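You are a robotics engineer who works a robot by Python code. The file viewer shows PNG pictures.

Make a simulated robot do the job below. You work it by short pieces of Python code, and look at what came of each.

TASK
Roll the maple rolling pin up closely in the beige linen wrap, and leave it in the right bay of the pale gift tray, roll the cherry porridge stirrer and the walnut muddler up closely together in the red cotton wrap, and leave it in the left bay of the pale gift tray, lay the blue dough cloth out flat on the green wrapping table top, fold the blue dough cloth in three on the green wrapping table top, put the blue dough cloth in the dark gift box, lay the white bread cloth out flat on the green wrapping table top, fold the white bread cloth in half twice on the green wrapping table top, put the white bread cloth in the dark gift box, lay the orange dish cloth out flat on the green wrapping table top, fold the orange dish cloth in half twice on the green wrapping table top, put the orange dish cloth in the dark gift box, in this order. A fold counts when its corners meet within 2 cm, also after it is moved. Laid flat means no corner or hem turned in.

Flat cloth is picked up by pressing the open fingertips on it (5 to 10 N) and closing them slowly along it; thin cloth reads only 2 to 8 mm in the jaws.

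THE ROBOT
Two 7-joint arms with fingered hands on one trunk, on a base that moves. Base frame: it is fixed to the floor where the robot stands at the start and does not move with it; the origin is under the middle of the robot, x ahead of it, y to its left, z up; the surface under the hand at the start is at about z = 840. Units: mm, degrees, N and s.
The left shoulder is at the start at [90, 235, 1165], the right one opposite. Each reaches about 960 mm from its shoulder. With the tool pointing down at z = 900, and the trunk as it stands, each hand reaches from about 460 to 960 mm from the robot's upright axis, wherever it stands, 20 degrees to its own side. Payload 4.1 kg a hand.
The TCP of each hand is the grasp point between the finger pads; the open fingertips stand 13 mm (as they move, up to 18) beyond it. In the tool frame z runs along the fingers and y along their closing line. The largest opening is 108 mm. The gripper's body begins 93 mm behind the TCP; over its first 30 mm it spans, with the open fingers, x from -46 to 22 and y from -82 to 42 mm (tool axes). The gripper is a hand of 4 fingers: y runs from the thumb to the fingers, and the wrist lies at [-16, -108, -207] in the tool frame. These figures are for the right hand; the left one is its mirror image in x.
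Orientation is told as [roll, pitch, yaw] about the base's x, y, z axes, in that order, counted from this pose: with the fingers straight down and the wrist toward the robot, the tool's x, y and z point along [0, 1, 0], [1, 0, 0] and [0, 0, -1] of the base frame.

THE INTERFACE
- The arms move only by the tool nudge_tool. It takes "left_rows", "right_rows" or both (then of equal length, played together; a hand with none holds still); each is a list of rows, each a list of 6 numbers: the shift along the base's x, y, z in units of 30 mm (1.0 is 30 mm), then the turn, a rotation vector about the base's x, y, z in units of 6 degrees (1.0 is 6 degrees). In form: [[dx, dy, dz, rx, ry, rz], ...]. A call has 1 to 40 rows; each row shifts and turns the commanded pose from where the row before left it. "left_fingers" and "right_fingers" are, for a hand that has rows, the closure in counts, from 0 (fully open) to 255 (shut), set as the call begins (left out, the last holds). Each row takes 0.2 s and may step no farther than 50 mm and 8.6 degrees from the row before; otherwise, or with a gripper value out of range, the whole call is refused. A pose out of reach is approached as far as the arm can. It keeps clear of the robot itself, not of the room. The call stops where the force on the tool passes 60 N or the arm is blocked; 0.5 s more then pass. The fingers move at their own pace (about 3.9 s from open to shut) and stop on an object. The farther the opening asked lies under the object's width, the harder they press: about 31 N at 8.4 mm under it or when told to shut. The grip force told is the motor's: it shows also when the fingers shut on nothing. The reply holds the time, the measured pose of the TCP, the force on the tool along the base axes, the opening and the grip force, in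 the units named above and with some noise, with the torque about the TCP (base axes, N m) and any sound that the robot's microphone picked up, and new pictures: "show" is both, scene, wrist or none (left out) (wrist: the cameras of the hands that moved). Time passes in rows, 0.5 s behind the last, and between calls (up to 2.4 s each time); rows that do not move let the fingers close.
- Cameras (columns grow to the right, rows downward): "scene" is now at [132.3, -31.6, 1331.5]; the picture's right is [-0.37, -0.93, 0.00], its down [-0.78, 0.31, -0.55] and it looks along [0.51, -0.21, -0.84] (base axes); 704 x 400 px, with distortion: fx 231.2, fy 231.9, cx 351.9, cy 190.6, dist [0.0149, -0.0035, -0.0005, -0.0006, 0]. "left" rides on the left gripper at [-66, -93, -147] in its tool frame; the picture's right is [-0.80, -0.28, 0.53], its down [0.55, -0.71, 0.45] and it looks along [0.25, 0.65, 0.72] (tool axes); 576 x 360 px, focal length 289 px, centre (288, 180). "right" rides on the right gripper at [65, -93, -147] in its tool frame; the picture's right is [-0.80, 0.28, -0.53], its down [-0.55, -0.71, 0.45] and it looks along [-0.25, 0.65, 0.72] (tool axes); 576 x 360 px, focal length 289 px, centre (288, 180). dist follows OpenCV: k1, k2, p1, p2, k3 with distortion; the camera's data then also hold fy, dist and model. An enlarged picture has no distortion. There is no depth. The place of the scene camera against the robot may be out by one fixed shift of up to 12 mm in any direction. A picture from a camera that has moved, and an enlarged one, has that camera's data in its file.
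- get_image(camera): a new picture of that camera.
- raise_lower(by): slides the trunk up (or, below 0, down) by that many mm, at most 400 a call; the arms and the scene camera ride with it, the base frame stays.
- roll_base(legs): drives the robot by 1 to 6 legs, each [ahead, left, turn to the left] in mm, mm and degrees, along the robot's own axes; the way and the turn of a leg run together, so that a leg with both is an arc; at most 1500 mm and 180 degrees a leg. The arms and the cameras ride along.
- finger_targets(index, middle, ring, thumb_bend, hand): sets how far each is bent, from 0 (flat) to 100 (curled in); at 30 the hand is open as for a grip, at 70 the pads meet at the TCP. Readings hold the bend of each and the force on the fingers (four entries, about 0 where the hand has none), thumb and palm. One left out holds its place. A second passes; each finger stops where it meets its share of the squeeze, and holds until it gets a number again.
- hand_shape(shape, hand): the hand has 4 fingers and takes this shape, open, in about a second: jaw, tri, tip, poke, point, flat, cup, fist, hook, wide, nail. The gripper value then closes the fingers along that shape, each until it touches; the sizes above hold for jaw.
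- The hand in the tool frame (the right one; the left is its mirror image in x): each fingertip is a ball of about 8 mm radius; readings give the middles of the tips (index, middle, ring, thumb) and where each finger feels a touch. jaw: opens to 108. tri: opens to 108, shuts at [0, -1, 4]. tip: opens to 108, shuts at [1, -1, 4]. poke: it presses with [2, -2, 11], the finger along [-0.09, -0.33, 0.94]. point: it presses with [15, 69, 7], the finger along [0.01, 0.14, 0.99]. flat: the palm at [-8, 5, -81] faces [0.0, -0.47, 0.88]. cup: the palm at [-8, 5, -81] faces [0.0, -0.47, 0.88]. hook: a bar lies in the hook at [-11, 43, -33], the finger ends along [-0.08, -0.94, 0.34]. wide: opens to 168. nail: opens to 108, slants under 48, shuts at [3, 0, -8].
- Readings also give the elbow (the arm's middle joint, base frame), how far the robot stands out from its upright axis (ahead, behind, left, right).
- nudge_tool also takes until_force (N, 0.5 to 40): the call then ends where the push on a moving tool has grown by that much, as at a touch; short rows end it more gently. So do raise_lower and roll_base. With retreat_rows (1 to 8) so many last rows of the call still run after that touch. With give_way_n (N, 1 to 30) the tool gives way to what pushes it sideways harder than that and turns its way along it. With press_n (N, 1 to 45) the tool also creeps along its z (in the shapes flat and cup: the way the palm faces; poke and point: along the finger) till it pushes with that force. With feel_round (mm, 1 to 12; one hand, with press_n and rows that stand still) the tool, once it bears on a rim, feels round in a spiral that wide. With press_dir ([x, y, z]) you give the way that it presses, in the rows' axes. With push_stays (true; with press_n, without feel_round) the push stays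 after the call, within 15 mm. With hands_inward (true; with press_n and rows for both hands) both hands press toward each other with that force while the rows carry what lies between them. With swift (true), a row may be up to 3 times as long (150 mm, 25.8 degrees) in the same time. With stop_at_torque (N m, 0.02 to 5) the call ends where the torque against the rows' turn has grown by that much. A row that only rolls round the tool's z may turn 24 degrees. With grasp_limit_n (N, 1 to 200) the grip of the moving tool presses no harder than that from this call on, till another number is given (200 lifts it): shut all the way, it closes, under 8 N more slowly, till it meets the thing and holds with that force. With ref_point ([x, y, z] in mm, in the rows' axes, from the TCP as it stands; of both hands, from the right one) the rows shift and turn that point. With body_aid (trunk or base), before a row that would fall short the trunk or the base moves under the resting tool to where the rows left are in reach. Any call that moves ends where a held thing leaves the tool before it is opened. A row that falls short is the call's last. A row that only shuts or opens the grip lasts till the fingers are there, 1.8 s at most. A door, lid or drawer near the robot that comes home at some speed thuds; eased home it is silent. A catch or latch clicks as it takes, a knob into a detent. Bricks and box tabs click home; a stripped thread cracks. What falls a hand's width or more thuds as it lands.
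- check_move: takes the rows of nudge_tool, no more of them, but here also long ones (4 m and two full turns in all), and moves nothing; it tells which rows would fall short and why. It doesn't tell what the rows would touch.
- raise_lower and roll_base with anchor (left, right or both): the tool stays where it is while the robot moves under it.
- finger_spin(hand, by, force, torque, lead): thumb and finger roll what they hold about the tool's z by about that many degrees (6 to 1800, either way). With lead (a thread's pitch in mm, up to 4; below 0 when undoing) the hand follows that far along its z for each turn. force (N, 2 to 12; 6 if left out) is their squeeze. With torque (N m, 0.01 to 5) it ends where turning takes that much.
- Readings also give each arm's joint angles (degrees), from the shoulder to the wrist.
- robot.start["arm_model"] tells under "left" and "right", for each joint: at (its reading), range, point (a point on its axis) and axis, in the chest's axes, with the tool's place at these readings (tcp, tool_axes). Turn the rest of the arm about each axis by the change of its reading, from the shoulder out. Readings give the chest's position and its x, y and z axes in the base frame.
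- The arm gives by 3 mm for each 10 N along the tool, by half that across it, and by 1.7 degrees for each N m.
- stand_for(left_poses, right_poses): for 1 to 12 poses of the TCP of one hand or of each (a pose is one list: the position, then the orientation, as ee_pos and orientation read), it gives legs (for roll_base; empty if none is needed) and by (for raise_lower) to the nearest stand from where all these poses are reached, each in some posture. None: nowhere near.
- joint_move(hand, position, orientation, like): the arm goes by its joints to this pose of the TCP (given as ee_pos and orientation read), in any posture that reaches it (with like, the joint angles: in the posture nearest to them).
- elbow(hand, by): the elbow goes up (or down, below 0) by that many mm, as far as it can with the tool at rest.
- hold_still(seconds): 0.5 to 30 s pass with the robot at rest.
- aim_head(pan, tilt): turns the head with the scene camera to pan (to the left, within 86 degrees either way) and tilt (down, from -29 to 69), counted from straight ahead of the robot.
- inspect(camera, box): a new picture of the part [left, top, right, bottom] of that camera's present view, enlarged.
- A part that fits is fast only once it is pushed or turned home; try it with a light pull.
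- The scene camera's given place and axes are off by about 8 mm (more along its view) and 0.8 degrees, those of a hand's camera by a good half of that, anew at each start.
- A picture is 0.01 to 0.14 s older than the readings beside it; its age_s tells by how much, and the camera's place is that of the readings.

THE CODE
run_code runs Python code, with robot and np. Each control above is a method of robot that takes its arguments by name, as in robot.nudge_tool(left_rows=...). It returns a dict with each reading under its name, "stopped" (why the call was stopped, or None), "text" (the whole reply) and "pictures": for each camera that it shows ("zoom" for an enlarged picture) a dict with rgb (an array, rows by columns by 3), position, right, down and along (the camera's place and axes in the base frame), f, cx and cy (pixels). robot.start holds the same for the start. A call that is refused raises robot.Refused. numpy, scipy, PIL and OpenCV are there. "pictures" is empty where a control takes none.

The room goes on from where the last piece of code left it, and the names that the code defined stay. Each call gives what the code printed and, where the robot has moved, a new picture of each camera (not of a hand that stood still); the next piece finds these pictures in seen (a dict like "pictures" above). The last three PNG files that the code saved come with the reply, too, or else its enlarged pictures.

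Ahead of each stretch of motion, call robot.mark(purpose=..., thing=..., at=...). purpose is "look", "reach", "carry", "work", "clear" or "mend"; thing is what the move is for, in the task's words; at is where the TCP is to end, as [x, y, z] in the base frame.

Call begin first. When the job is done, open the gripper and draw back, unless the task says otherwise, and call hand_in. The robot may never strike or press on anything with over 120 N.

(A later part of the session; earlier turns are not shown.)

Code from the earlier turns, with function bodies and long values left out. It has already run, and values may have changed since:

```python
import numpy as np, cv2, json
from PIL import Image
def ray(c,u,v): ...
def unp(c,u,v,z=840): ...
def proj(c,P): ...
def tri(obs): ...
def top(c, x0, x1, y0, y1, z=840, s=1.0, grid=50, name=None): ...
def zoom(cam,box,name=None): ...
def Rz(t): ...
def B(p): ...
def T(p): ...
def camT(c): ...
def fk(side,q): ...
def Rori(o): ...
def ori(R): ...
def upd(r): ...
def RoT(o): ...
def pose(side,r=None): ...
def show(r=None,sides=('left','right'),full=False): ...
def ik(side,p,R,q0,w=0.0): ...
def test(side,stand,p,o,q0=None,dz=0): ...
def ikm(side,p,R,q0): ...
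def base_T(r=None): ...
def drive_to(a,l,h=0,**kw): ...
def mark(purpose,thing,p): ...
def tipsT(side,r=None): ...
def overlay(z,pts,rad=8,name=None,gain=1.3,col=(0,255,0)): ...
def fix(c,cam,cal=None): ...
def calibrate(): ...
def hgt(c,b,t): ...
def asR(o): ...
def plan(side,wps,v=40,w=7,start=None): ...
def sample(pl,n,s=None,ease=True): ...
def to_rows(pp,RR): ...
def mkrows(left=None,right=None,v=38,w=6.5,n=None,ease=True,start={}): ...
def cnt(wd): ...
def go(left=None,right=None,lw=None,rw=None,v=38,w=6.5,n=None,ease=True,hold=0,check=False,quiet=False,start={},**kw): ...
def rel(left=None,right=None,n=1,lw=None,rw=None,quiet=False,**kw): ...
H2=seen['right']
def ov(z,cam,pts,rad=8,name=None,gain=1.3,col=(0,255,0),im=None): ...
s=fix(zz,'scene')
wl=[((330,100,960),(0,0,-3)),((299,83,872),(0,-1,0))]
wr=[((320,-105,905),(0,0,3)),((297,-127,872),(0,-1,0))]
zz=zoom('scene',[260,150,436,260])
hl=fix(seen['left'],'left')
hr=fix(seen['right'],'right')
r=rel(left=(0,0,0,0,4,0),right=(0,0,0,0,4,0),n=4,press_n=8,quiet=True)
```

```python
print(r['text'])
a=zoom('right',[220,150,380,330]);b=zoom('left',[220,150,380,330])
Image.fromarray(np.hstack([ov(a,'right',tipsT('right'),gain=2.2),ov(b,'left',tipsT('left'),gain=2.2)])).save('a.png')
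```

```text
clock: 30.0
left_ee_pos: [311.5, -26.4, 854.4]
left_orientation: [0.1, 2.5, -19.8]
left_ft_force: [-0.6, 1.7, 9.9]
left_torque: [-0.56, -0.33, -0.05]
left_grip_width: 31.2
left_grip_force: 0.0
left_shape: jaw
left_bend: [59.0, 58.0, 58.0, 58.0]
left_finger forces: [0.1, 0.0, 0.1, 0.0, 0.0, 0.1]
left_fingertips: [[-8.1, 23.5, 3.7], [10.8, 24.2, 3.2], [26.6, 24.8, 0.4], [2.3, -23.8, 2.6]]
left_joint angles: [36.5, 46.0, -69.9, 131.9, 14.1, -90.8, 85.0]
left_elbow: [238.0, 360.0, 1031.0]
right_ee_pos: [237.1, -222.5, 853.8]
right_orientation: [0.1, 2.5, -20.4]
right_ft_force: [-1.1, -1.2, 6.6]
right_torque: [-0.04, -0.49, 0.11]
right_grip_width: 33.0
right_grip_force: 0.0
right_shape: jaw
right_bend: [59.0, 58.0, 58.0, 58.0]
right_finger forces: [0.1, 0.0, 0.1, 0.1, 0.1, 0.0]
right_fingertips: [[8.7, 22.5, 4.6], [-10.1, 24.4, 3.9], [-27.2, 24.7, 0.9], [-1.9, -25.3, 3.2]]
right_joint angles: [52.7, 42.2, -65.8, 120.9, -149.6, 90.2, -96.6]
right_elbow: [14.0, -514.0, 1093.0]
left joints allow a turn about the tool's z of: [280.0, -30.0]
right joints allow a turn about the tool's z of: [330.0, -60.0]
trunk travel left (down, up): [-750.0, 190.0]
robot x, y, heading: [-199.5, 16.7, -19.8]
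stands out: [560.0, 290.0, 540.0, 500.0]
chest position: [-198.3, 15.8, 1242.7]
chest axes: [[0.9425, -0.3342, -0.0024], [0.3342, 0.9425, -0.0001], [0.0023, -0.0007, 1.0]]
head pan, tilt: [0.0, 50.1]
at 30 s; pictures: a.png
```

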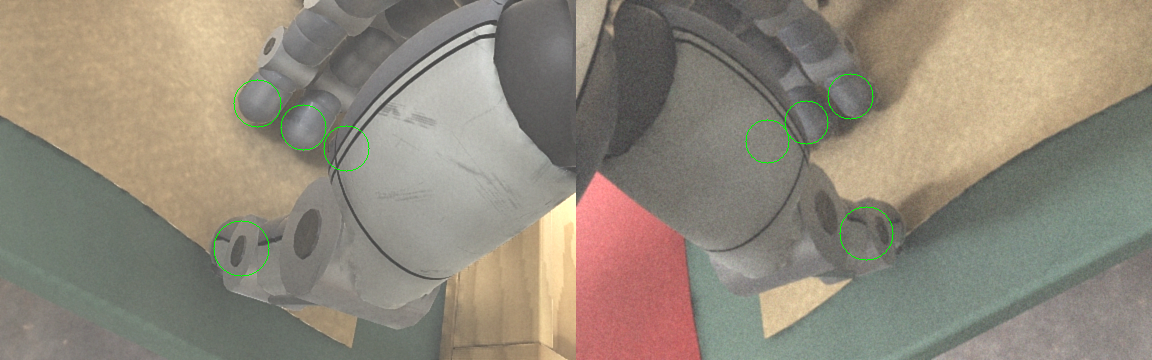

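```python
mark('work','beige linen wrap',(299,-127,854))
r=rel(left=(0,0,0,0,-2,0),right=(0,0,0,0,-2,0),n=2,press_n=8,quiet=True); show(r)
r=rel(left=(0,0,0),right=(0,0,0),n=8,lw=0,rw=0,press_n=7,grasp_limit_n=20,quiet=True)
show(r,full=True)
def hz(name='a.png',gain=2.2,sides=('right','left'),box=[180,130,420,330]):
    Image.fromarray(np.hstack([ov(zoom(s,box),s,[],gain=gain) for s in sides[::-1]])).save(name)
hz()
```

```text
left pos [300.8  83.1 853.7] ori [-0.2  0.6  0.6] F [-1.4  0.1  6.5] w 32.0 gf 0.0 ff [0.0, 0.1, 0.0, 0.0, 0.1, 0.0]
right pos [ 298.7 -127.2  853.5] ori [ 0.2  0.5 -0.3] F [-1.1 -1.9  7.6] w 31.7 gf 0.0 ff [0.1, 0.1, 0.0, 0.0, 0.1, 0.1]
  | left joints allow a turn about the tool's z of: [280.0, -30.0]
  | right joints allow a turn about the tool's z of: [330.0, -60.0]
left pos [301.2  82.8 853.6] ori [-0.2  0.8  0.5] F [-1.4  0.3  6.7] w 0.0 gf 19.9 ff [0.1, 0.1, 0.0, 0.0, 0.1, 0.0]
   q [35.6, 45.9, -70.4, 132.0, 11.3, -90.4, 85.4] elbow [  95.  421. 1028.] tips [[305.6, 73.0, 849.0], [301.7, 92.0, 849.2], [302.1, 109.8, 853.5], [300.0, 81.3, 851.4]]
right pos [ 298.4 -127.1  853.3] ori [ 0.1  0.9 -0.2] F [-1.3 -0.7  7.1] w 0.0 gf 19.9 ff [0.0, 0.0, 0.0, 0.0, 0.3, 0.1]
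   q [52.4, 42.2, -66.4, 122.0, -151.7, 90.8, -95.7] elbow [ 190. -477. 1091.] tips [[299.4, -113.8, 849.3], [297.8, -137.0, 849.5], [297.7, -153.5, 853.3], [291.2, -126.1, 849.0]]
  | left joints allow a turn about the tool's z of: [280.0, -30.0]
  | right joints allow a turn about the tool's z of: [330.0, -60.0]
at 35 s; pictures: scene, right, left, a.png
```

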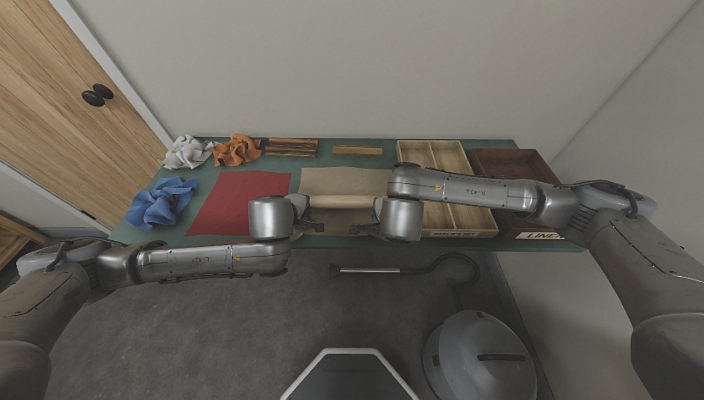

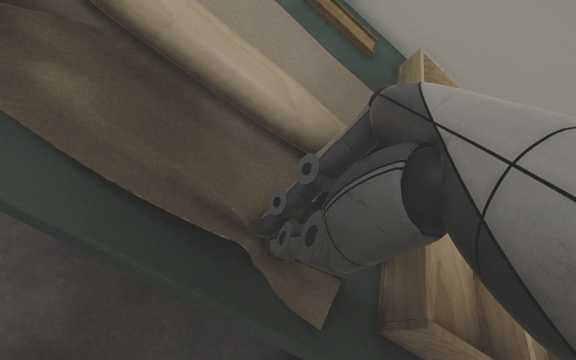

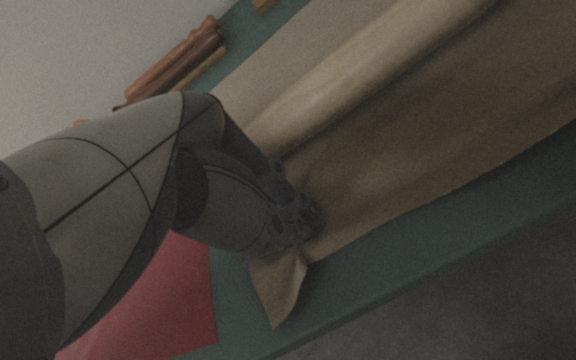

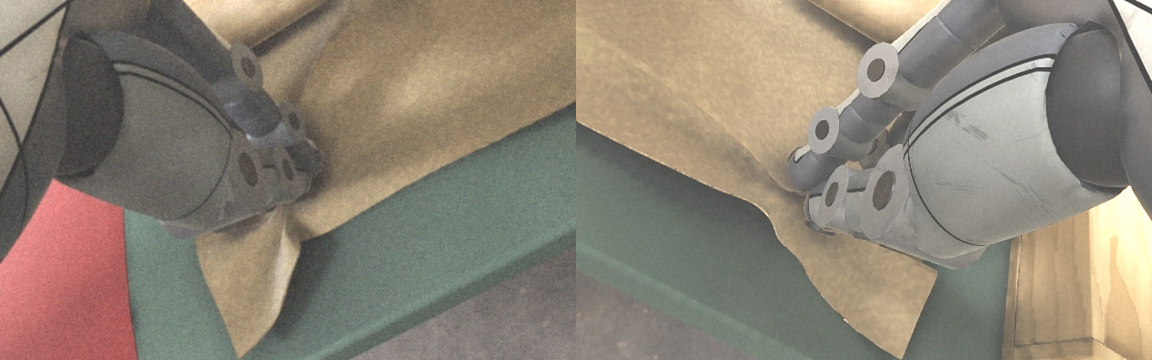

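```python
r=go(left=[((303,83,876),(0,2,0))],right=[((301,-127,876),(0,2,0))],v=8,quiet=True)
show(r,full=True); hz()
zz=zoom('scene',[260,150,436,260],'b.png')
```

```text
left pos [302.2  83.5 873.1] ori [ 0.2  1.9 -0. ] F [-1.1  0.1  1. ] w 0.0 gf 20.5 ff [0.0, 0.1, 0.0, 0.0, 0.1, 0.0]
   q [37.4, 46.4, -68.6, 134.2, 15.3, -93.0, 84.5] elbow [ 104.  422. 1037.] tips [[307.0, 73.5, 867.4], [295.7, 93.5, 873.0], [303.3, 110.5, 873.2], [300.9, 82.0, 870.9]]
right pos [ 300.9 -127.5  873.4] ori [ 0.   2.1 -0.3] F [-0.2 -1.8 -0.6] w 0.0 gf 20.4 ff [0.1, 0.1, 0.0, 0.0, 0.1, 0.0]
   q [54.4, 42.9, -64.7, 122.6, -147.7, 92.1, -96.2] elbow [ 196. -478. 1104.] tips [[301.9, -114.2, 869.4], [301.3, -138.0, 867.7], [300.2, -153.9, 873.4], [293.6, -126.6, 869.3]]
  | left joints allow a turn about the tool's z of: [270.0, -30.0]
  | right joints allow a turn about the tool's z of: [330.0, -60.0]
at 36 s; pictures: scene, right, left, a.png, b.png
```

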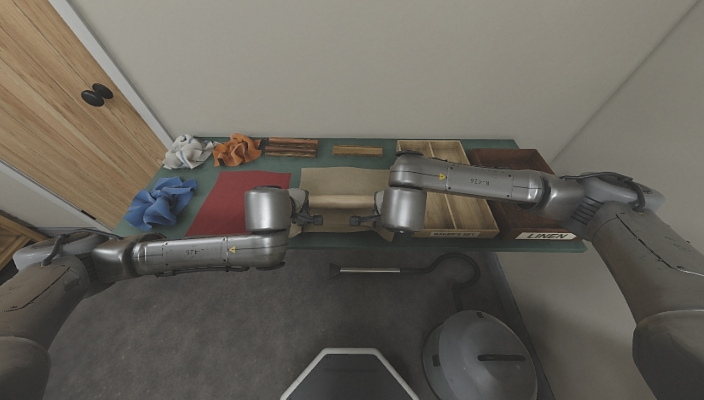

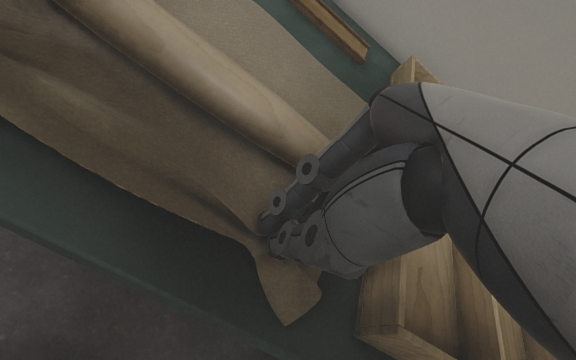

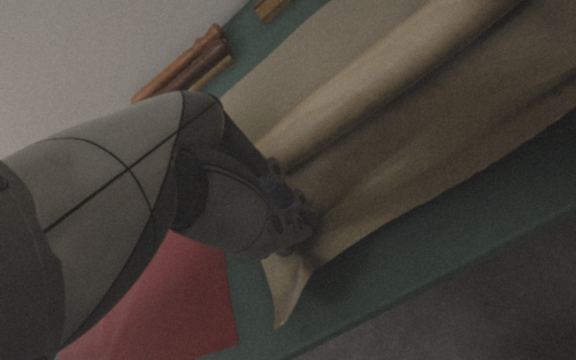

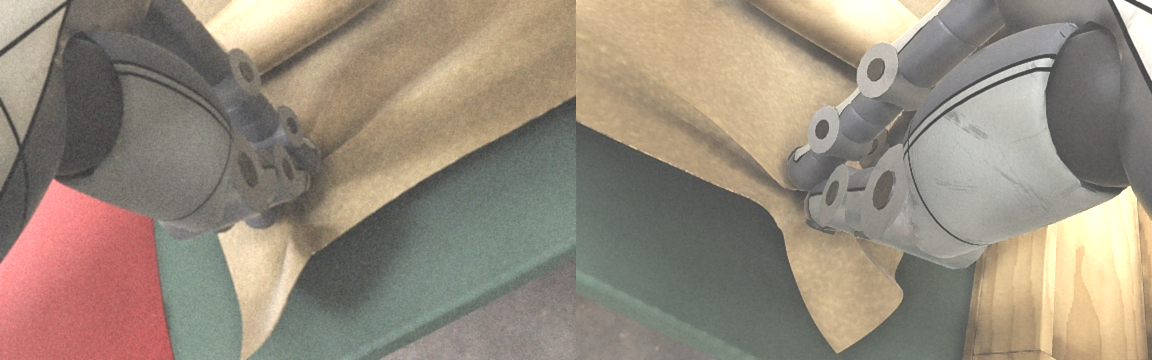

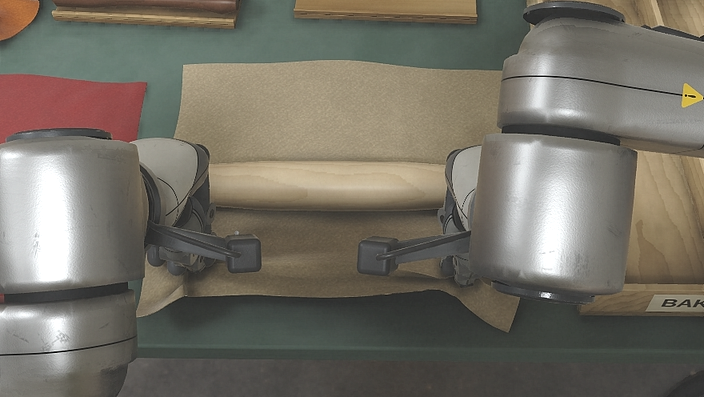

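```python
s=fix(zz,'scene'); hl=fix(seen['left'],'left');hr=fix(seen['right'],'right')
print('pin',[unp(s,*uv,863).round() for uv in [(230,185),(330,186),(430,187)]])
print('far edge',[unp(s,*uv,842).round() for uv in [(183,65),(330,60),(495,70)]])
print('corner R',tri([(s,511,333),(hr,285,326)]))
print('hem',[unp(s,*uv,862).round() for uv in [(200,297),(330,296),(440,291)]],[unp(hr,*uv,862).round() for uv in [(100,177),(170,215),(245,248)]],[unp(hl,*uv,862).round() for uv in [(315,268),(400,225),(500,170)]])
```

```text
pin [array([379.,  65., 863.]), array([380., -19., 863.]), array([ 380., -103.,  863.])]
far edge [array([539., 132., 842.]), array([549., -11., 842.]), array([ 539., -173.,  842.])]
corner R (array([ 261.91923621, -163.48107287,  835.14889011]), [array([ 0.1, -0.2]), array([-0.2,  0.1])])
hem [array([274.,  76., 862.]), array([277., -23., 862.]), array([ 283., -107.,  862.])] [array([278., -24., 862.]), array([279., -63., 862.]), array([ 284., -109.,  862.])] [array([277.,  81., 862.]), array([274.,  25., 862.]), array([273., -31., 862.])]
at 36 s; pictures: none, as the robot has not moved
```

```python
def toolpt(side,pic,u,v,x):
    c=fix(pic,side); p,R=pose(side); o=R.T@(c['position']-p); d=R.T@ray(c,u,v); return (o+d*(x-o[0])/d[0]).round(1)
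for n,uv,x in [('DIP',(277,202),20),('PIP',(308,168),21),('MCP',(378,105),22),('thIP',(283,237),10),('thMCP',(311,235),12)]:
    print(n,toolpt('right',seen['right'],*uv,x))
print('open 68',[toolpt('right',H2,*uv,x) for uv,x in [((302,155),20),((322,133),21),((271,305),6),((312,276),8)]])
TCPQ=lambda a,z,pitch:(a+12*np.sin(np.radians(pitch)),z+12*np.cos(np.radians(pitch)))
path=[(316,888,8),(352,907,18),(390,905,32),(420,896,46),(442,884,55)]
wl=[((TCPQ(a,z,p)[0],83,TCPQ(a,z,p)[1]),(0,p,0)) for a,z,p in path]
wr=[((TCPQ(a,z,p)[0],-127,TCPQ(a,z,p)[1]),(0,p,0)) for a,z,p in path]
go(left=wl,right=wr,v=14,w=4,check=True);
```

```text
DIP [ 20.    4.2 -14.7]
PIP [ 21.   12.  -43.2]
MCP [ 22.   14.7 -91.6]
thIP [ 10.  -14.3 -16.1]
thMCP [ 12.  -26.2 -48.7]
open 68 [array([ 20. , 544.4,  42. ]), array([ 21. , 551.6,  -3.2]), array([  6. , 332.8,  48.9]), array([  8. , 343.6, -16.2])]
check 17 every row is in reach
left fingertips at the last pose, as now bent (base frame): [[448.0, -87.0, 883.0], [451.0, -67.0, 895.0], [462.0, -53.0, 889.0], [450.0, -79.0, 890.0]]
right fingertips at the last pose, as now bent (base frame): [[382.0, -262.0, 887.0], [373.0, -283.0, 886.0], [371.0, -300.0, 890.0], [373.0, -272.0, 893.0]]
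at 36 s; pictures: scene
```

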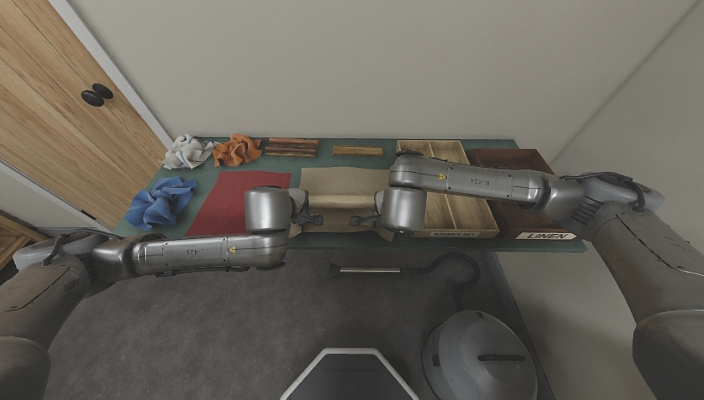

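```python
mark('work','beige linen wrap',(413,-127,902))
path=[(316,888,8),(350,907,22),(382,905,42),(403,895,60)]
wl=[((TCPQ(a,z,p)[0],83,TCPQ(a,z,p)[1]),(0,p,0)) for a,z,p in path]
wr=[((TCPQ(a,z,p)[0],-127,TCPQ(a,z,p)[1]),(0,p,0)) for a,z,p in path]
c=go(left=wl,right=wr,v=14,w=4.5,check=True)
if 'every row' in c['text']:
    r=go(left=wl,right=wr,v=14,w=4.5,quiet=True); show(r,full=True)
    zz=zoom('scene',[260,140,436,250],'b.png')
```

```text
check 16 every row is in reach
left fingertips at the last pose, as now bent (base frame): [[411.0, -74.0, 894.0], [416.0, -54.0, 906.0], [426.0, -40.0, 900.0], [414.0, -66.0, 900.0]]
right fingertips at the last pose, as now bent (base frame): [[346.0, -249.0, 897.0], [337.0, -270.0, 897.0], [335.0, -287.0, 900.0], [338.0, -259.0, 904.0]]
left pos [413.6  83.1 901.1] ori [-0.2 60.1 -0.4] F [-0.4 -0.1  0.9] w 0.0 gf 20.2 ff [0.1, 0.0, 0.1, 0.0, 0.0, 0.0]
   q [67.3, 30.5, -63.5, 69.6, 90.2, -102.3, 49.9] elbow [ 246.  284. 1146.] tips [[411.3, 73.1, 894.0], [410.7, 94.7, 907.2], [414.3, 110.1, 900.1], [411.1, 81.7, 901.0]]
right pos [ 413.7 -126.6  900.3] ori [ 0.4 59.4  0.4] F [ 2.4  1.  -1.1] w 0.0 gf 19.4 ff [0.0, 0.1, 0.0, 0.0, 0.0, 0.0]
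   q [68.6, 23.4, -59.1, 41.9, -98.9, 102.3, -150.3] elbow [ 262. -334. 1141.] tips [[410.7, -113.3, 897.5], [409.1, -137.1, 896.8], [413.4, -153.1, 900.7], [408.5, -124.6, 903.1]]
  | left joints allow a turn about the tool's z of: [70.0, -40.0]
  | right joints allow a turn about the tool's z of: [50.0, -20.0]
at 40 s; pictures: scene, right, left, b.png
```

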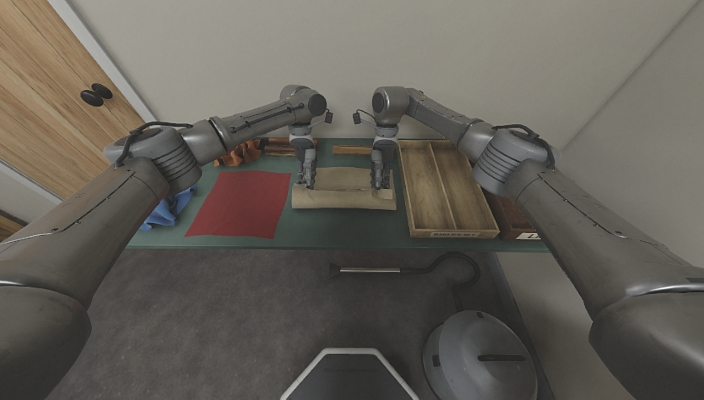

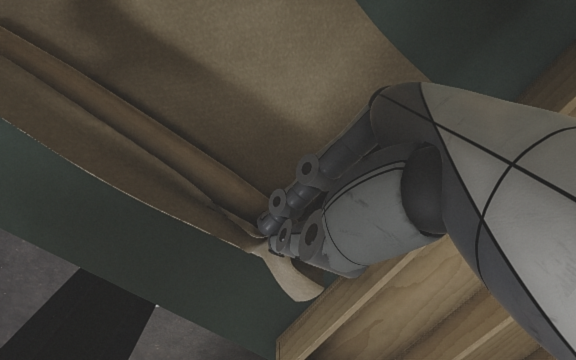

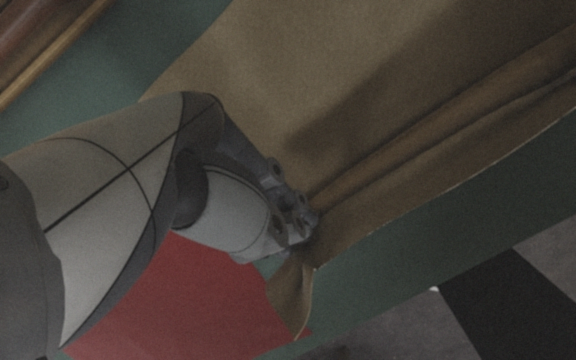

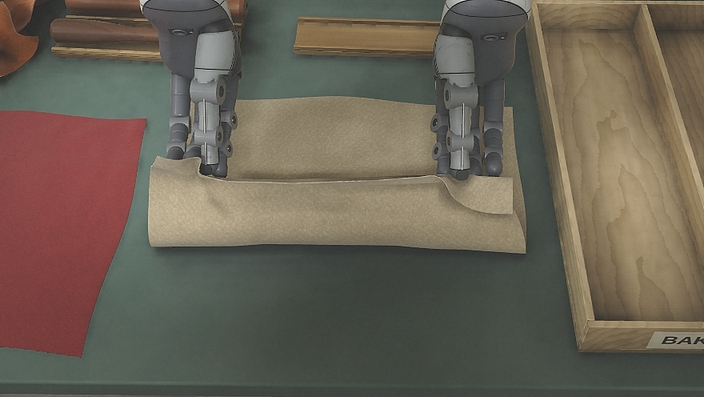

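```python
s=fix(zz,'scene'); hl=fix(seen['left'],'left');hr=fix(seen['right'],'right')
def tang(c,u,v,R,zc,sign=1):
    # centre (a) of a cylinder along l that the ray grazes; sign=+1: cylinder lies ahead of the ray
    d=ray(c,u,v);P=unp(c,u,v,zc); e=np.arctan2(-d[2],abs(d[0])); return np.array([P[0]+sign*R/np.sin(e),P[1]]).round(1)
print('roll centre',[tang(s,u,v,22.5,864) for u,v in [(170,246),(250,245),(330,245),(420,248),(510,252)]])
print('far',[unp(s,*uv,842).round() for uv in [(250,99),(330,96),(510,107)]])
print('hem pts',tri([(s,440,176),(hr,250,250)]),tri([(s,201,174),(hl,314,268)]),tri([(s,513,178),(hr,325,288)]))
hz(box=[0,0,400,300],sides=('right',),gain=2.3)
```

```text
roll centre [array([380.6, 110.8]), array([382.8,  45.5]), array([384.1, -20. ]), array([382.4, -93.7]), array([ 379.7, -167. ])]
far [array([544.,  67., 842.]), array([550., -11., 842.]), array([ 538., -187.,  842.])]
hem pts (array([ 395.45821863, -110.03973569,  908.66735327]), [array([ 2. , -0.5]), array([-2.4, -1.4])]) (array([388.86247758,  82.81573738, 914.16330192]), [array([0., 0.]), array([-0.,  0.])]) (array([ 397.20553995, -168.68089773,  905.36000331]), [array([ 1. , -0.5]), array([-1.2, -0.7])])
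at 40 s; pictures: a.png
```

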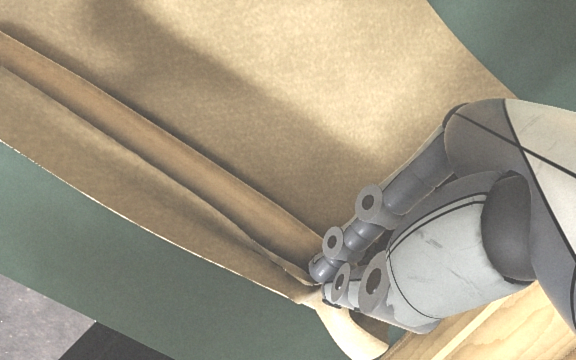

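```python
mark('work','beige linen wrap',(449,-127,861))
path=[(420,889,60),(434,874,58),(439,856,56)]
wl=[((TCPQ(a,z,p)[0],83,TCPQ(a,z,p)[1]),(0,p,0)) for a,z,p in path]
wr=[((TCPQ(a,z,p)[0],-127,TCPQ(a,z,p)[1]),(0,p,0)) for a,z,p in path]
c=go(left=wl,right=wr,v=8,w=4.5,check=True)
if 'every row' in c['text']:
    r=go(left=wl,right=wr,v=8,w=4.5,quiet=True); show(r,full=True)
    zz=zoom('scene',[260,140,436,250],'b.png'); hz(box=[0,0,576,360])
```

```text
check 9 every row is in reach
left fingertips at the last pose, as now bent (base frame): [[445.0, -86.0, 855.0], [450.0, -65.0, 868.0], [460.0, -52.0, 861.0], [447.0, -78.0, 862.0]]
right fingertips at the last pose, as now bent (base frame): [[379.0, -261.0, 860.0], [370.0, -282.0, 859.0], [368.0, -300.0, 863.0], [373.0, -271.0, 865.0]]
left pos [448.8  83.4 861.7] ori [ 0.3 56.1  0.1] F [-0.1 -1.3  0.8] w 0.0 gf 20.2 ff [0.1, 0.0, 0.1, 0.0, 0.1, 0.0]
   q [67.7, 25.0, -65.2, 57.3, 84.9, -97.0, 42.4] elbow [ 252.  248. 1135.] tips [[447.0, 73.4, 854.5], [444.3, 94.6, 868.3], [449.5, 110.4, 860.9], [446.3, 81.9, 861.5]]
right pos [ 450.5 -126.9  862.4] ori [-0.4 56.6 -0.3] F [3.6 1.6 0.1] w 0.0 gf 20.1 ff [0.0, 0.1, 0.0, 0.0, 0.0, 0.1]
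   q [71.3, 16.2, -61.0, 23.4, -101.3, 96.0, -160.9] elbow [ 266. -283. 1144.] tips [[447.7, -113.6, 859.3], [446.1, -137.5, 858.8], [450.2, -153.3, 863.0], [445.3, -124.8, 864.9]]
  | left joints allow a turn about the tool's z of: [40.0, -30.0]
  | right joints allow a turn about the tool's z of: [20.0, -10.0]
at 43 s; pictures: scene, right, left, b.png, a.png
```

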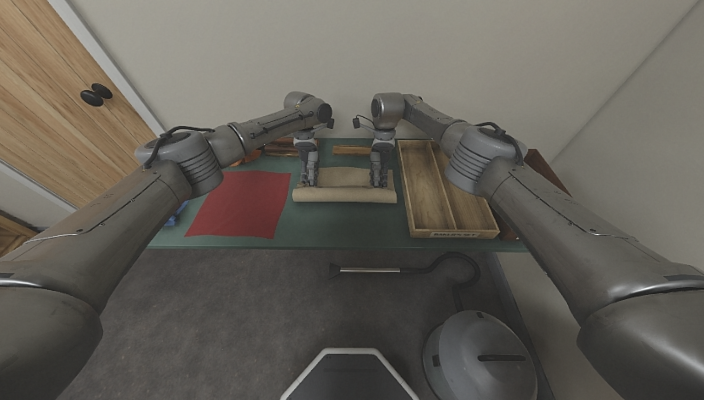

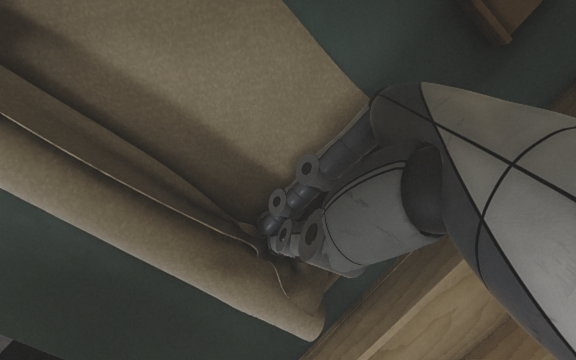

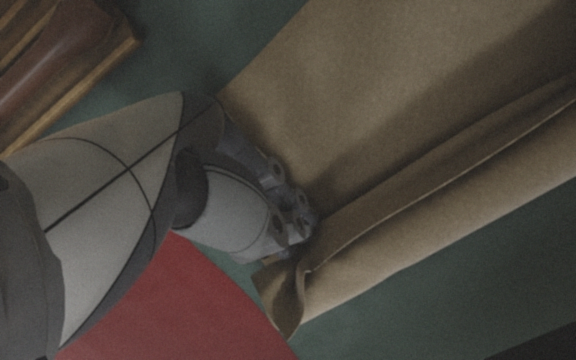

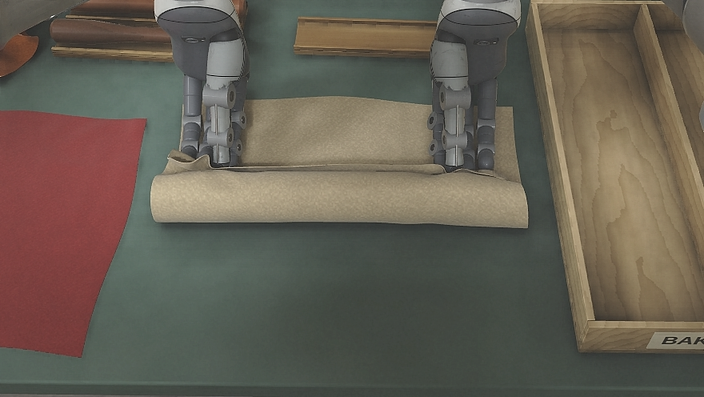

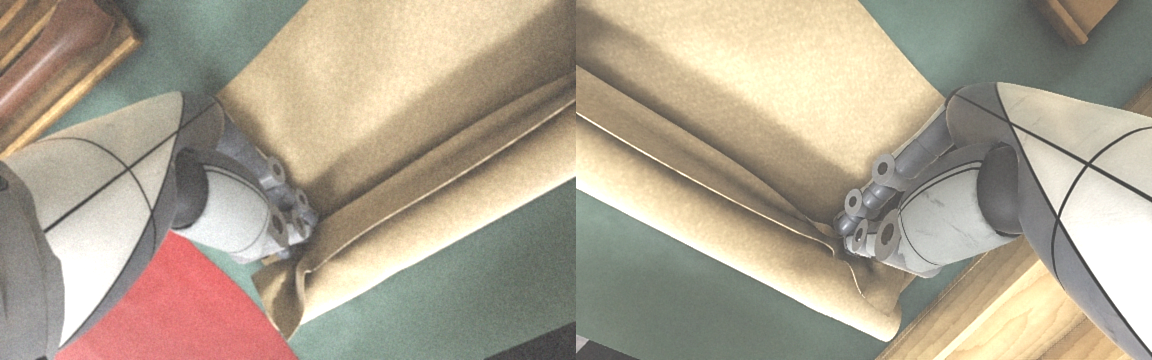

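```python
mark('clear','beige linen wrap',(440,-120,950))
r=rel(left=(8,0,7),right=(8,0,7),n=5,lw=22,rw=22,quiet=True); show(r,full=True)
r=go(left=[((468,83,890),(0,48,0)),((455,78,935),(0,30,0))],right=[((468,-127,890),(0,48,0)),((455,-122,935),(0,30,0))],v=[12,22],quiet=True); show(r)
zz=zoom('scene',[260,140,436,250],'b.png'); hz(box=[0,0,576,360])
```

```text
left pos [456.1  82.6 871.6] ori [ 0.4 55.9  0.3] F [-3.1  0.1  7.4] w 22.4 gf 0.1 ff [0.0, 4.8, 0.0, 0.0, 0.0, 0.0]
   q [69.1, 23.7, -65.1, 53.8, 85.0, -97.6, 40.6] elbow [ 256.  238. 1142.] tips [[463.8, 73.6, 854.2], [463.4, 92.5, 856.6], [467.7, 110.3, 856.0], [442.1, 83.3, 886.5]]
right pos [ 458.  -126.2  872.1] ori [-0.4 56.4 -0.3] F [-0.5  1.  10. ] w 23.4 gf 0.0 ff [0.0, 3.9, 0.0, 0.1, 0.0, 0.0]
   q [73.3, 14.3, -61.0, 17.9, -101.3, 96.1, -163.9] elbow [ 268. -266. 1153.] tips [[465.6, -117.2, 853.7], [464.3, -135.9, 855.7], [468.4, -153.7, 856.2], [443.7, -127.2, 886.9]]
  | left joints allow a turn about the tool's z of: [40.0, -30.0]
  | right joints allow a turn about the tool's z of: [10.0, 0.0]
left pos [454.9  78.3 932.3] ori [-0.2 30.2 -0.3] F [-1.4  0.2  0.8] w 22.6 gf 0.1 ff [0.0, 0.1, 0.1, 0.1, 0.0, 0.0]
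right pos [ 453.  -122.7  933.1] ori [-0.1 30.2  0.3] F [ 0.6 -0.3  1.5] w 22.9 gf 0.1 ff [0.0, 0.0, 0.0, 0.1, 0.0, 0.0]
  | left joints allow a turn about the tool's z of: [100.0, -40.0]
  | right joints allow a turn about the tool's z of: [80.0, -30.0]
at 47 s; pictures: scene, right, left, b.png, a.png
```

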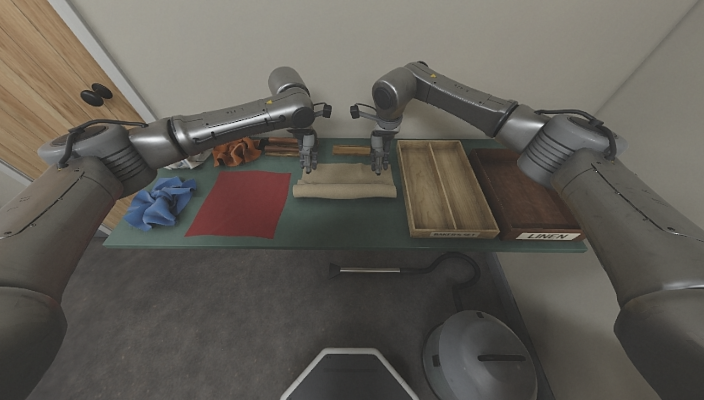

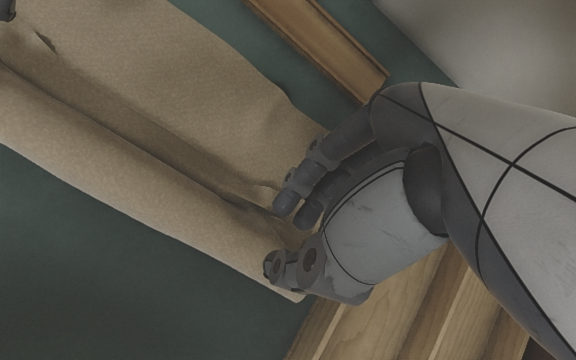

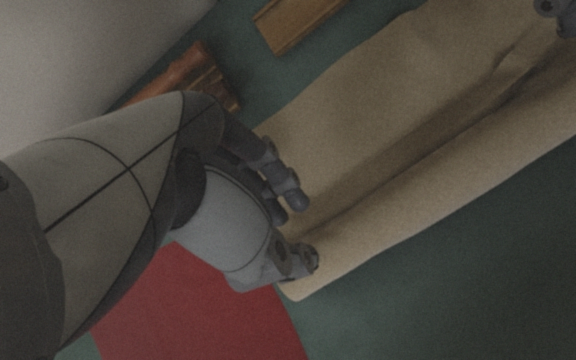

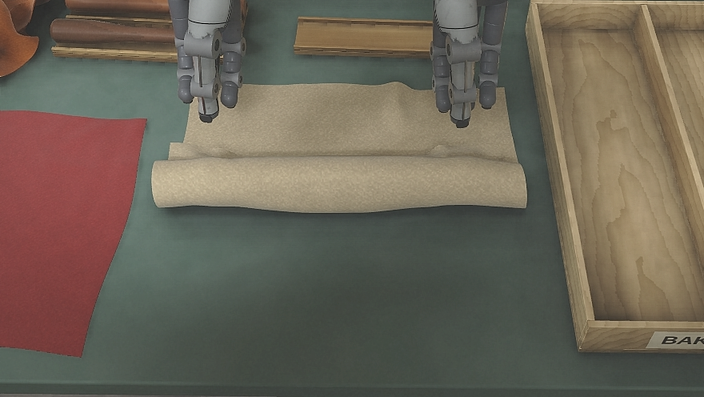

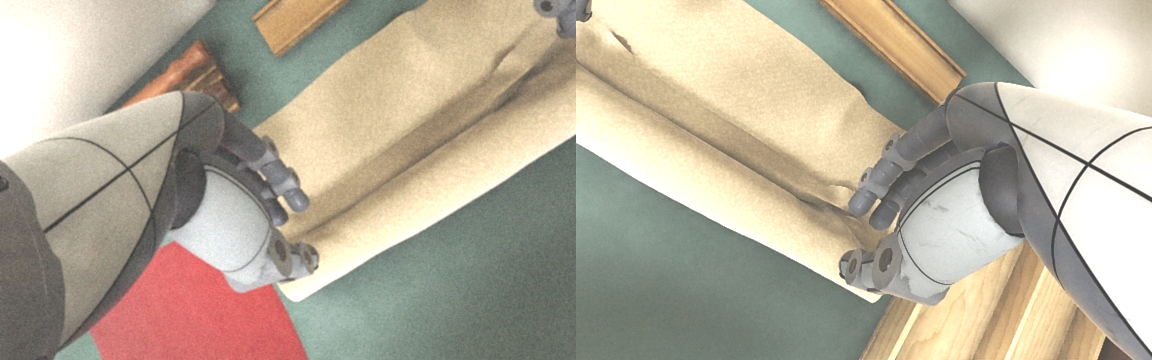

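```python
s=fix(zz,'scene'); hl=fix(seen['left'],'left');hr=fix(seen['right'],'right')
print('roll centre',[tang(s,u,v,22.5,864) for u,v in [(170,207),(250,209),(330,212),(420,208),(510,208)]],[tang(s,u,v,22.5,864,-1) for u,v in [(250,158),(330,156),(420,157)]])
print('far',[unp(s,*uv,842).round() for uv in [(250,85),(330,84),(505,89)]],'hem L',unp(s,171,143,843).round())
a=top(hl,380,600,-200,160,z=843,s=2,grid=20);b=top(hr,380,600,-200,160,z=843,s=2,grid=20)
Image.fromarray(np.hstack([a,b])).save('a.png')
go(left=[((470,160,965),(0,30,-10))],right=[((420,-60,925),(0,0,0)),((385,-12,880),(0,-28,0))],check=True);
```

```text
roll centre [array([421.5, 117.2]), array([420.6,  49.2]), array([418.7, -18.7]), array([424.5, -94.9]), array([ 425.9, -171.3])] [array([419.7,  55. ]), array([423.3, -16.1]), array([423.6, -96.3])]
far [array([564.,  69., 842.]), array([567., -11., 842.]), array([ 563., -185.,  842.])] hem L [484. 135. 843.]
check 11 every row is in reach
left fingertips at the last pose, as now bent (base frame): [[505.0, -27.0, 952.0], [515.0, -11.0, 952.0], [525.0, 3.0, 955.0], [481.0, -2.0, 972.0]]
right fingertips at the last pose, as now bent (base frame): [[378.0, -143.0, 885.0], [372.0, -160.0, 884.0], [364.0, -176.0, 889.0], [342.0, -140.0, 868.0]]
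at 47 s; pictures: scene, a.png
```

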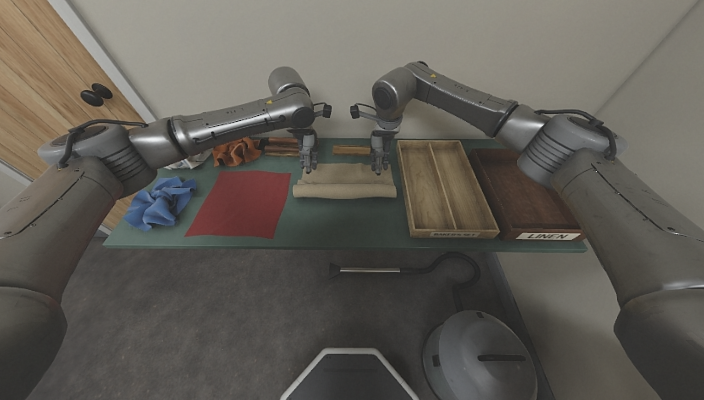

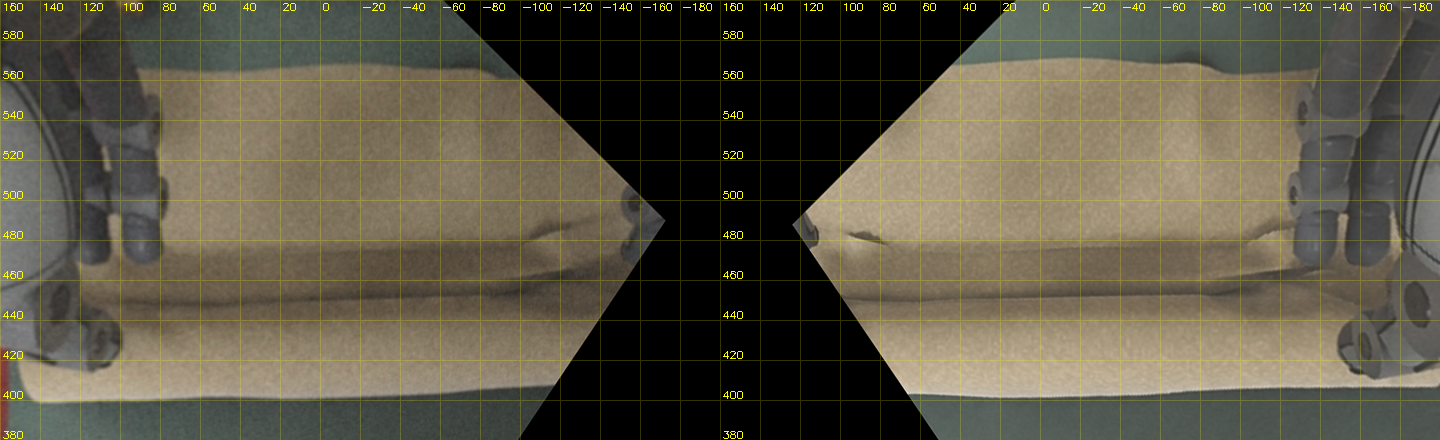

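```python
mark('reach','maple rolling pin',(382,-12,815))
r=go(left=[((470,165,965),(0,30,-10))],right=[((420,-60,930),(0,0,0)),((382,-12,905),(0,-28,0))],quiet=True)
r=upd(robot.hand_shape(shape='flat',hand='right')); show(r,full=True); print(r['right_fingertips'])
zz=zoom('scene',[260,140,436,250],'b.png')
```

```text
left pos [470.2 165.5 964.6] ori [-0.2 30.1 -9.9] F [-0.9 -0.4  1.5] w 22.6 gf 0.1 ff [0.0, 0.1, 0.1, 0.1, 0.0, 0.0]
   q [66.1, 48.7, -61.1, 93.2, 75.0, -86.9, 44.8] elbow [ 207.  392. 1190.] tips [[482.9, 154.2, 952.3], [486.5, 172.8, 952.1], [491.8, 189.9, 955.3], [451.5, 169.6, 971.9]]
right pos [382.1 -11.6 905.2] ori [  0.1 -28.2  -0.1] F [-0.  -0.5 -0.4] w 103.7 gf 0.1 ff [0.0, 0.0, 0.0, 0.0, 0.0, 0.0]
   q [84.0, 21.8, -97.8, 111.5, -164.0, 97.5, -61.6] elbow [ 281. -294. 1220.] tips [[460.1, 0.9, 975.3], [470.7, -22.1, 968.3], [461.0, -45.1, 968.8], [412.6, 1.3, 951.3]]
[[12.7, 101.8, -24.9], [-10.3, 107.9, -13.8], [-33.4, 99.7, -18.8], [13.0, 48.6, -26.2]]
at 51 s; pictures: scene, right, left, b.png
```

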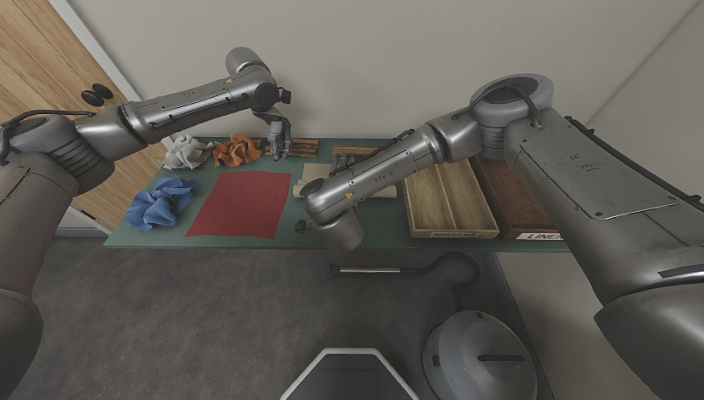

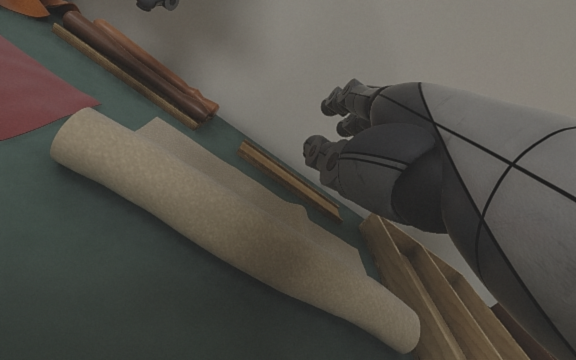

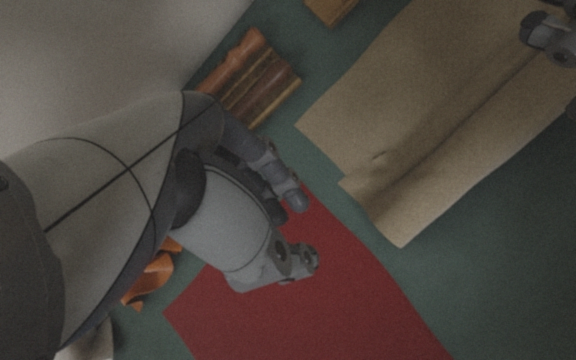

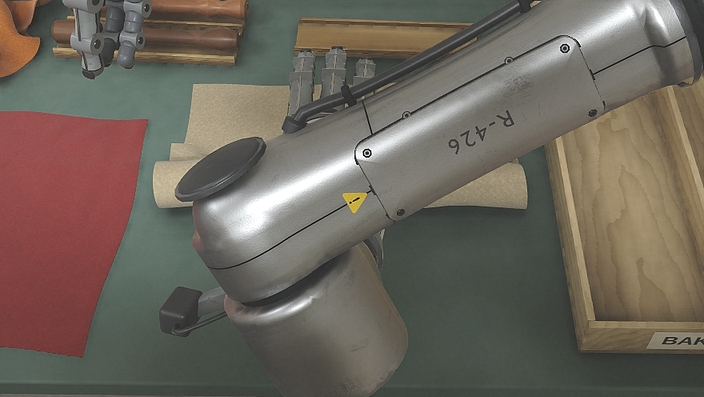

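```python
print(r['right_bend'],r['right_shape'])
a=zoom('right',[280,50,520,260]); b=zoom('left',[440,0,576,130])
Image.fromarray(np.hstack([ov(a,'right',tipsT('right'),gain=1.8),ov(b,'left',tipsT('right'),gain=1.8)])).save('a.png')
```

```text
[2.0, 4.0, 6.0, 74.0] flat
at 51 s; pictures: a.png
```

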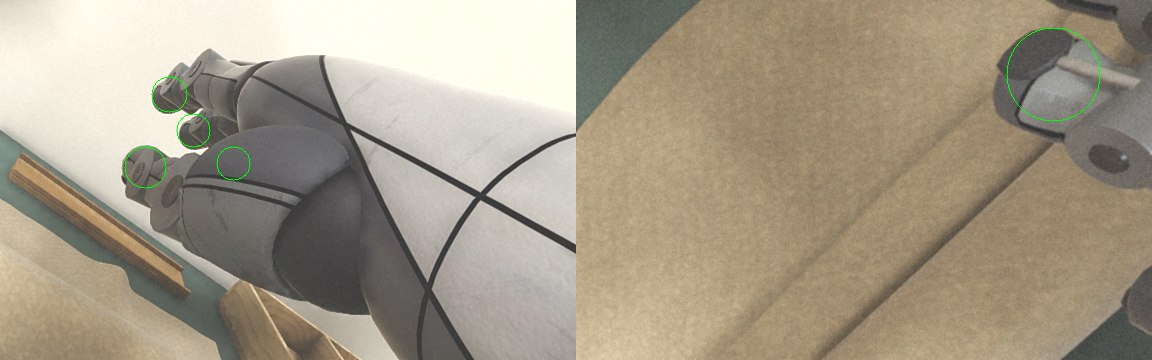

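```python
TIP=np.array([88.6,-10.5,63.1])   # middle fingertip from the TCP at pitch -28, flat hand
def tip_rel(t,Rr=30.5,b0=np.radians(10)):
    # t: rolling travel, 0 where the contact passes from the tip ball to the finger's flat
    if t>=0: return np.array([Rr*np.sin(b0)+t*np.cos(b0),Rr*np.cos(b0)-t*np.sin(b0)])
    b=b0+t/Rr; return np.array([Rr*np.sin(b),Rr*np.cos(b)])
def tcp_for(C,t,l,zc=864.5,Rr=30.5):
    x,z=tip_rel(t,Rr); return np.array([C+x,l,zc+z])-TIP
def stroke_rows(t0,t1,n,Rr=30.5):
    ts=np.linspace(t0,t1,n+1); P=np.array([tcp_for(t,t,0,Rr=Rr) for t in ts])
    return [list(map(float,np.r_[B(d)/30,0,0,0])) for d in np.diff(P,axis=0)]
p0=tcp_for(423,14,-18); print(p0)
c=go(right=[(p0+[0,0,6],(0,-28,0)),(p0+[-70,0,0],(0,-28,0)),(p0+[260,0,0],(0,-28,0))],check=True)
if 'every row' in c['text']:
    r=go(right=[(p0+[0,0,7],(0,-28,0))],v=22,quiet=True)
    r=rel(right=(0,0,-12),n=6,until_force=5,quiet=True); show(r,['right'],full=True)
```

```text
[353.48357796  -7.5        829.00556198]
check 23 every row is in reach
right fingertips at the last pose, as now bent (base frame): [[651.0, -235.0, 898.0], [654.0, -261.0, 892.0], [636.0, -279.0, 892.0], [607.0, -218.0, 874.0]]
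right pos [353.9  -8.4 823.7] ori [  0.1 -28.2  -0.1] F [-0.6  0.5  0.1] w 103.7 gf 0.0 ff [0.0, 0.1, 0.0, 0.0, 0.1, 0.0]
   q [85.2, 10.7, -112.7, 104.4, -162.8, 96.3, -45.9] elbow [ 274. -226. 1200.] tips [[432.4, 4.5, 896.8], [444.4, -20.4, 895.8], [435.0, -43.5, 896.0], [386.8, 4.9, 875.2]]
  | right joints allow a turn about the tool's z of: [300.0, -30.0]
at 55 s; pictures: scene, right
```

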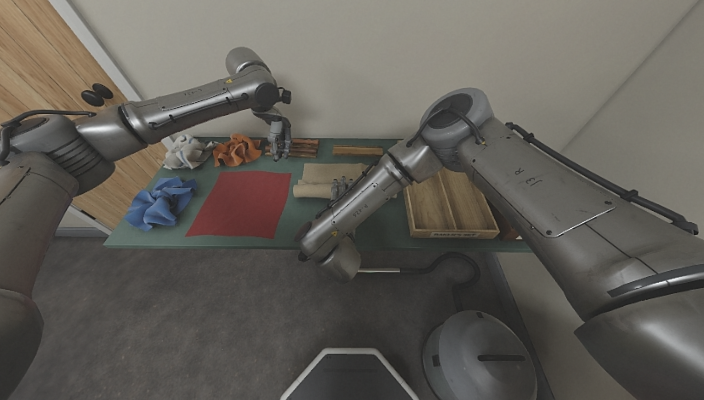

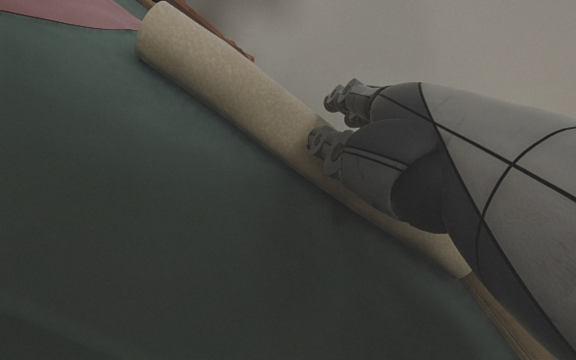

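```python
r=rel(right=(0,0,0),n=4,press_n=5,quiet=True); show(r,['right'],full=True)
L=zoom('left',[280,0,576,260]); ov(L,'left',tipsT('right'),name='a.png',gain=1.8)
```

```text
right pos [353.6  -7.6 816.5] ori [  0.1 -28.2  -0.1] F [-0.8 -2.5 -0.5] w 103.7 gf 0.1 ff [0.0, 0.0, 0.0, 0.1, 0.0, 0.1]
   q [84.5, 10.2, -113.1, 103.5, -163.3, 96.0, -45.7] elbow [ 272. -225. 1194.] tips [[432.1, 5.3, 889.6], [444.1, -19.6, 888.6], [434.7, -42.7, 888.8], [386.5, 5.7, 868.0]]
  | right joints allow a turn about the tool's z of: [300.0, -30.0]
at 56 s; pictures: scene, right, a.png
```

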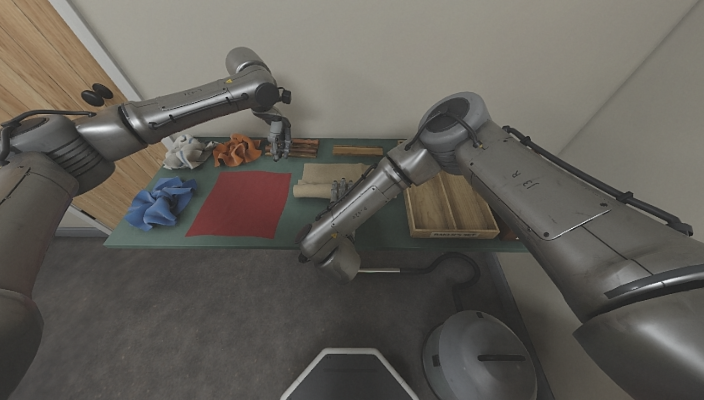

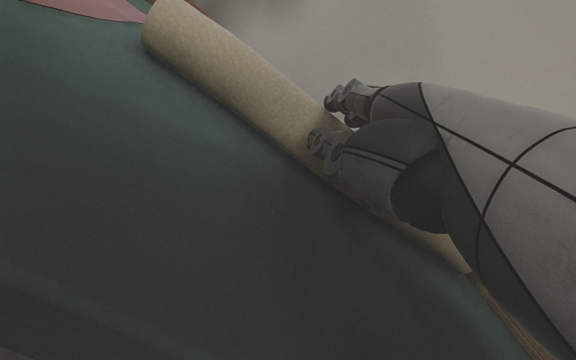

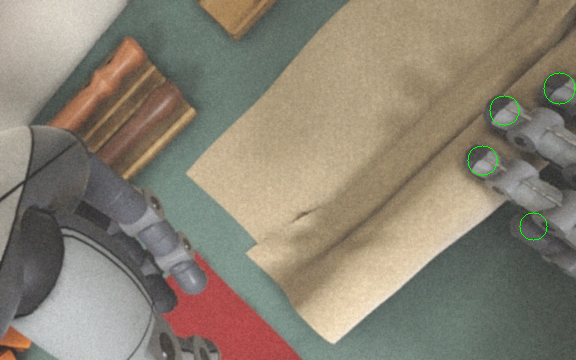

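```python
hl=fix(L,'left'); R_=zoom('right',[220,40,460,200]); ov(R_,'right',tipsT('right'),name='b.png',gain=2); hr=fix(seen['right'],'right')
a=top(hl,360,580,-120,160,z=863,s=2.5,grid=20,name='a.png')
# lines of sight grazing the roll, in the a-z plane
for nm,c,uv in [('R top',hr,(270,72)),('R top',hr,(300,93)),('R bot',hr,(270,137)),('R bot',hr,(300,160)),('L rear',hl,(460,236)),('L rear',hl,(490,214))]:
    d=ray(c,*uv);o=c['position']; n=np.array([-d[2],d[0]]);n/=np.linalg.norm(n)
    P=o+d*(423-o[0])/d[0] if nm[0]=='R' else unp(c,*uv,863)
    print(nm,P.round(1),'n',n.round(2),'dist of (423,863)',round(float((np.array([423,863])-o[[0,2]])@n),1))
```

```text
R top [423.   55.8 878.7] n [0.09 1.  ] dist of (423,863) -15.7
R top [423.   30.  880.1] n [0.08 1.  ] dist of (423,863) -17.1
R bot [423.   28.3 840.2] n [0.26 0.97] dist of (423,863) 22.0
R bot [423.   -2.  839.1] n [0.26 0.97] dist of (423,863) 23.0
L rear [405.2  33.6 863. ] n [ 0.99 -0.16] dist of (423,863) 17.5
L rear [404.3  14.  863. ] n [ 0.99 -0.16] dist of (423,863) 18.4
at 56 s; pictures: b.png, a.png
```

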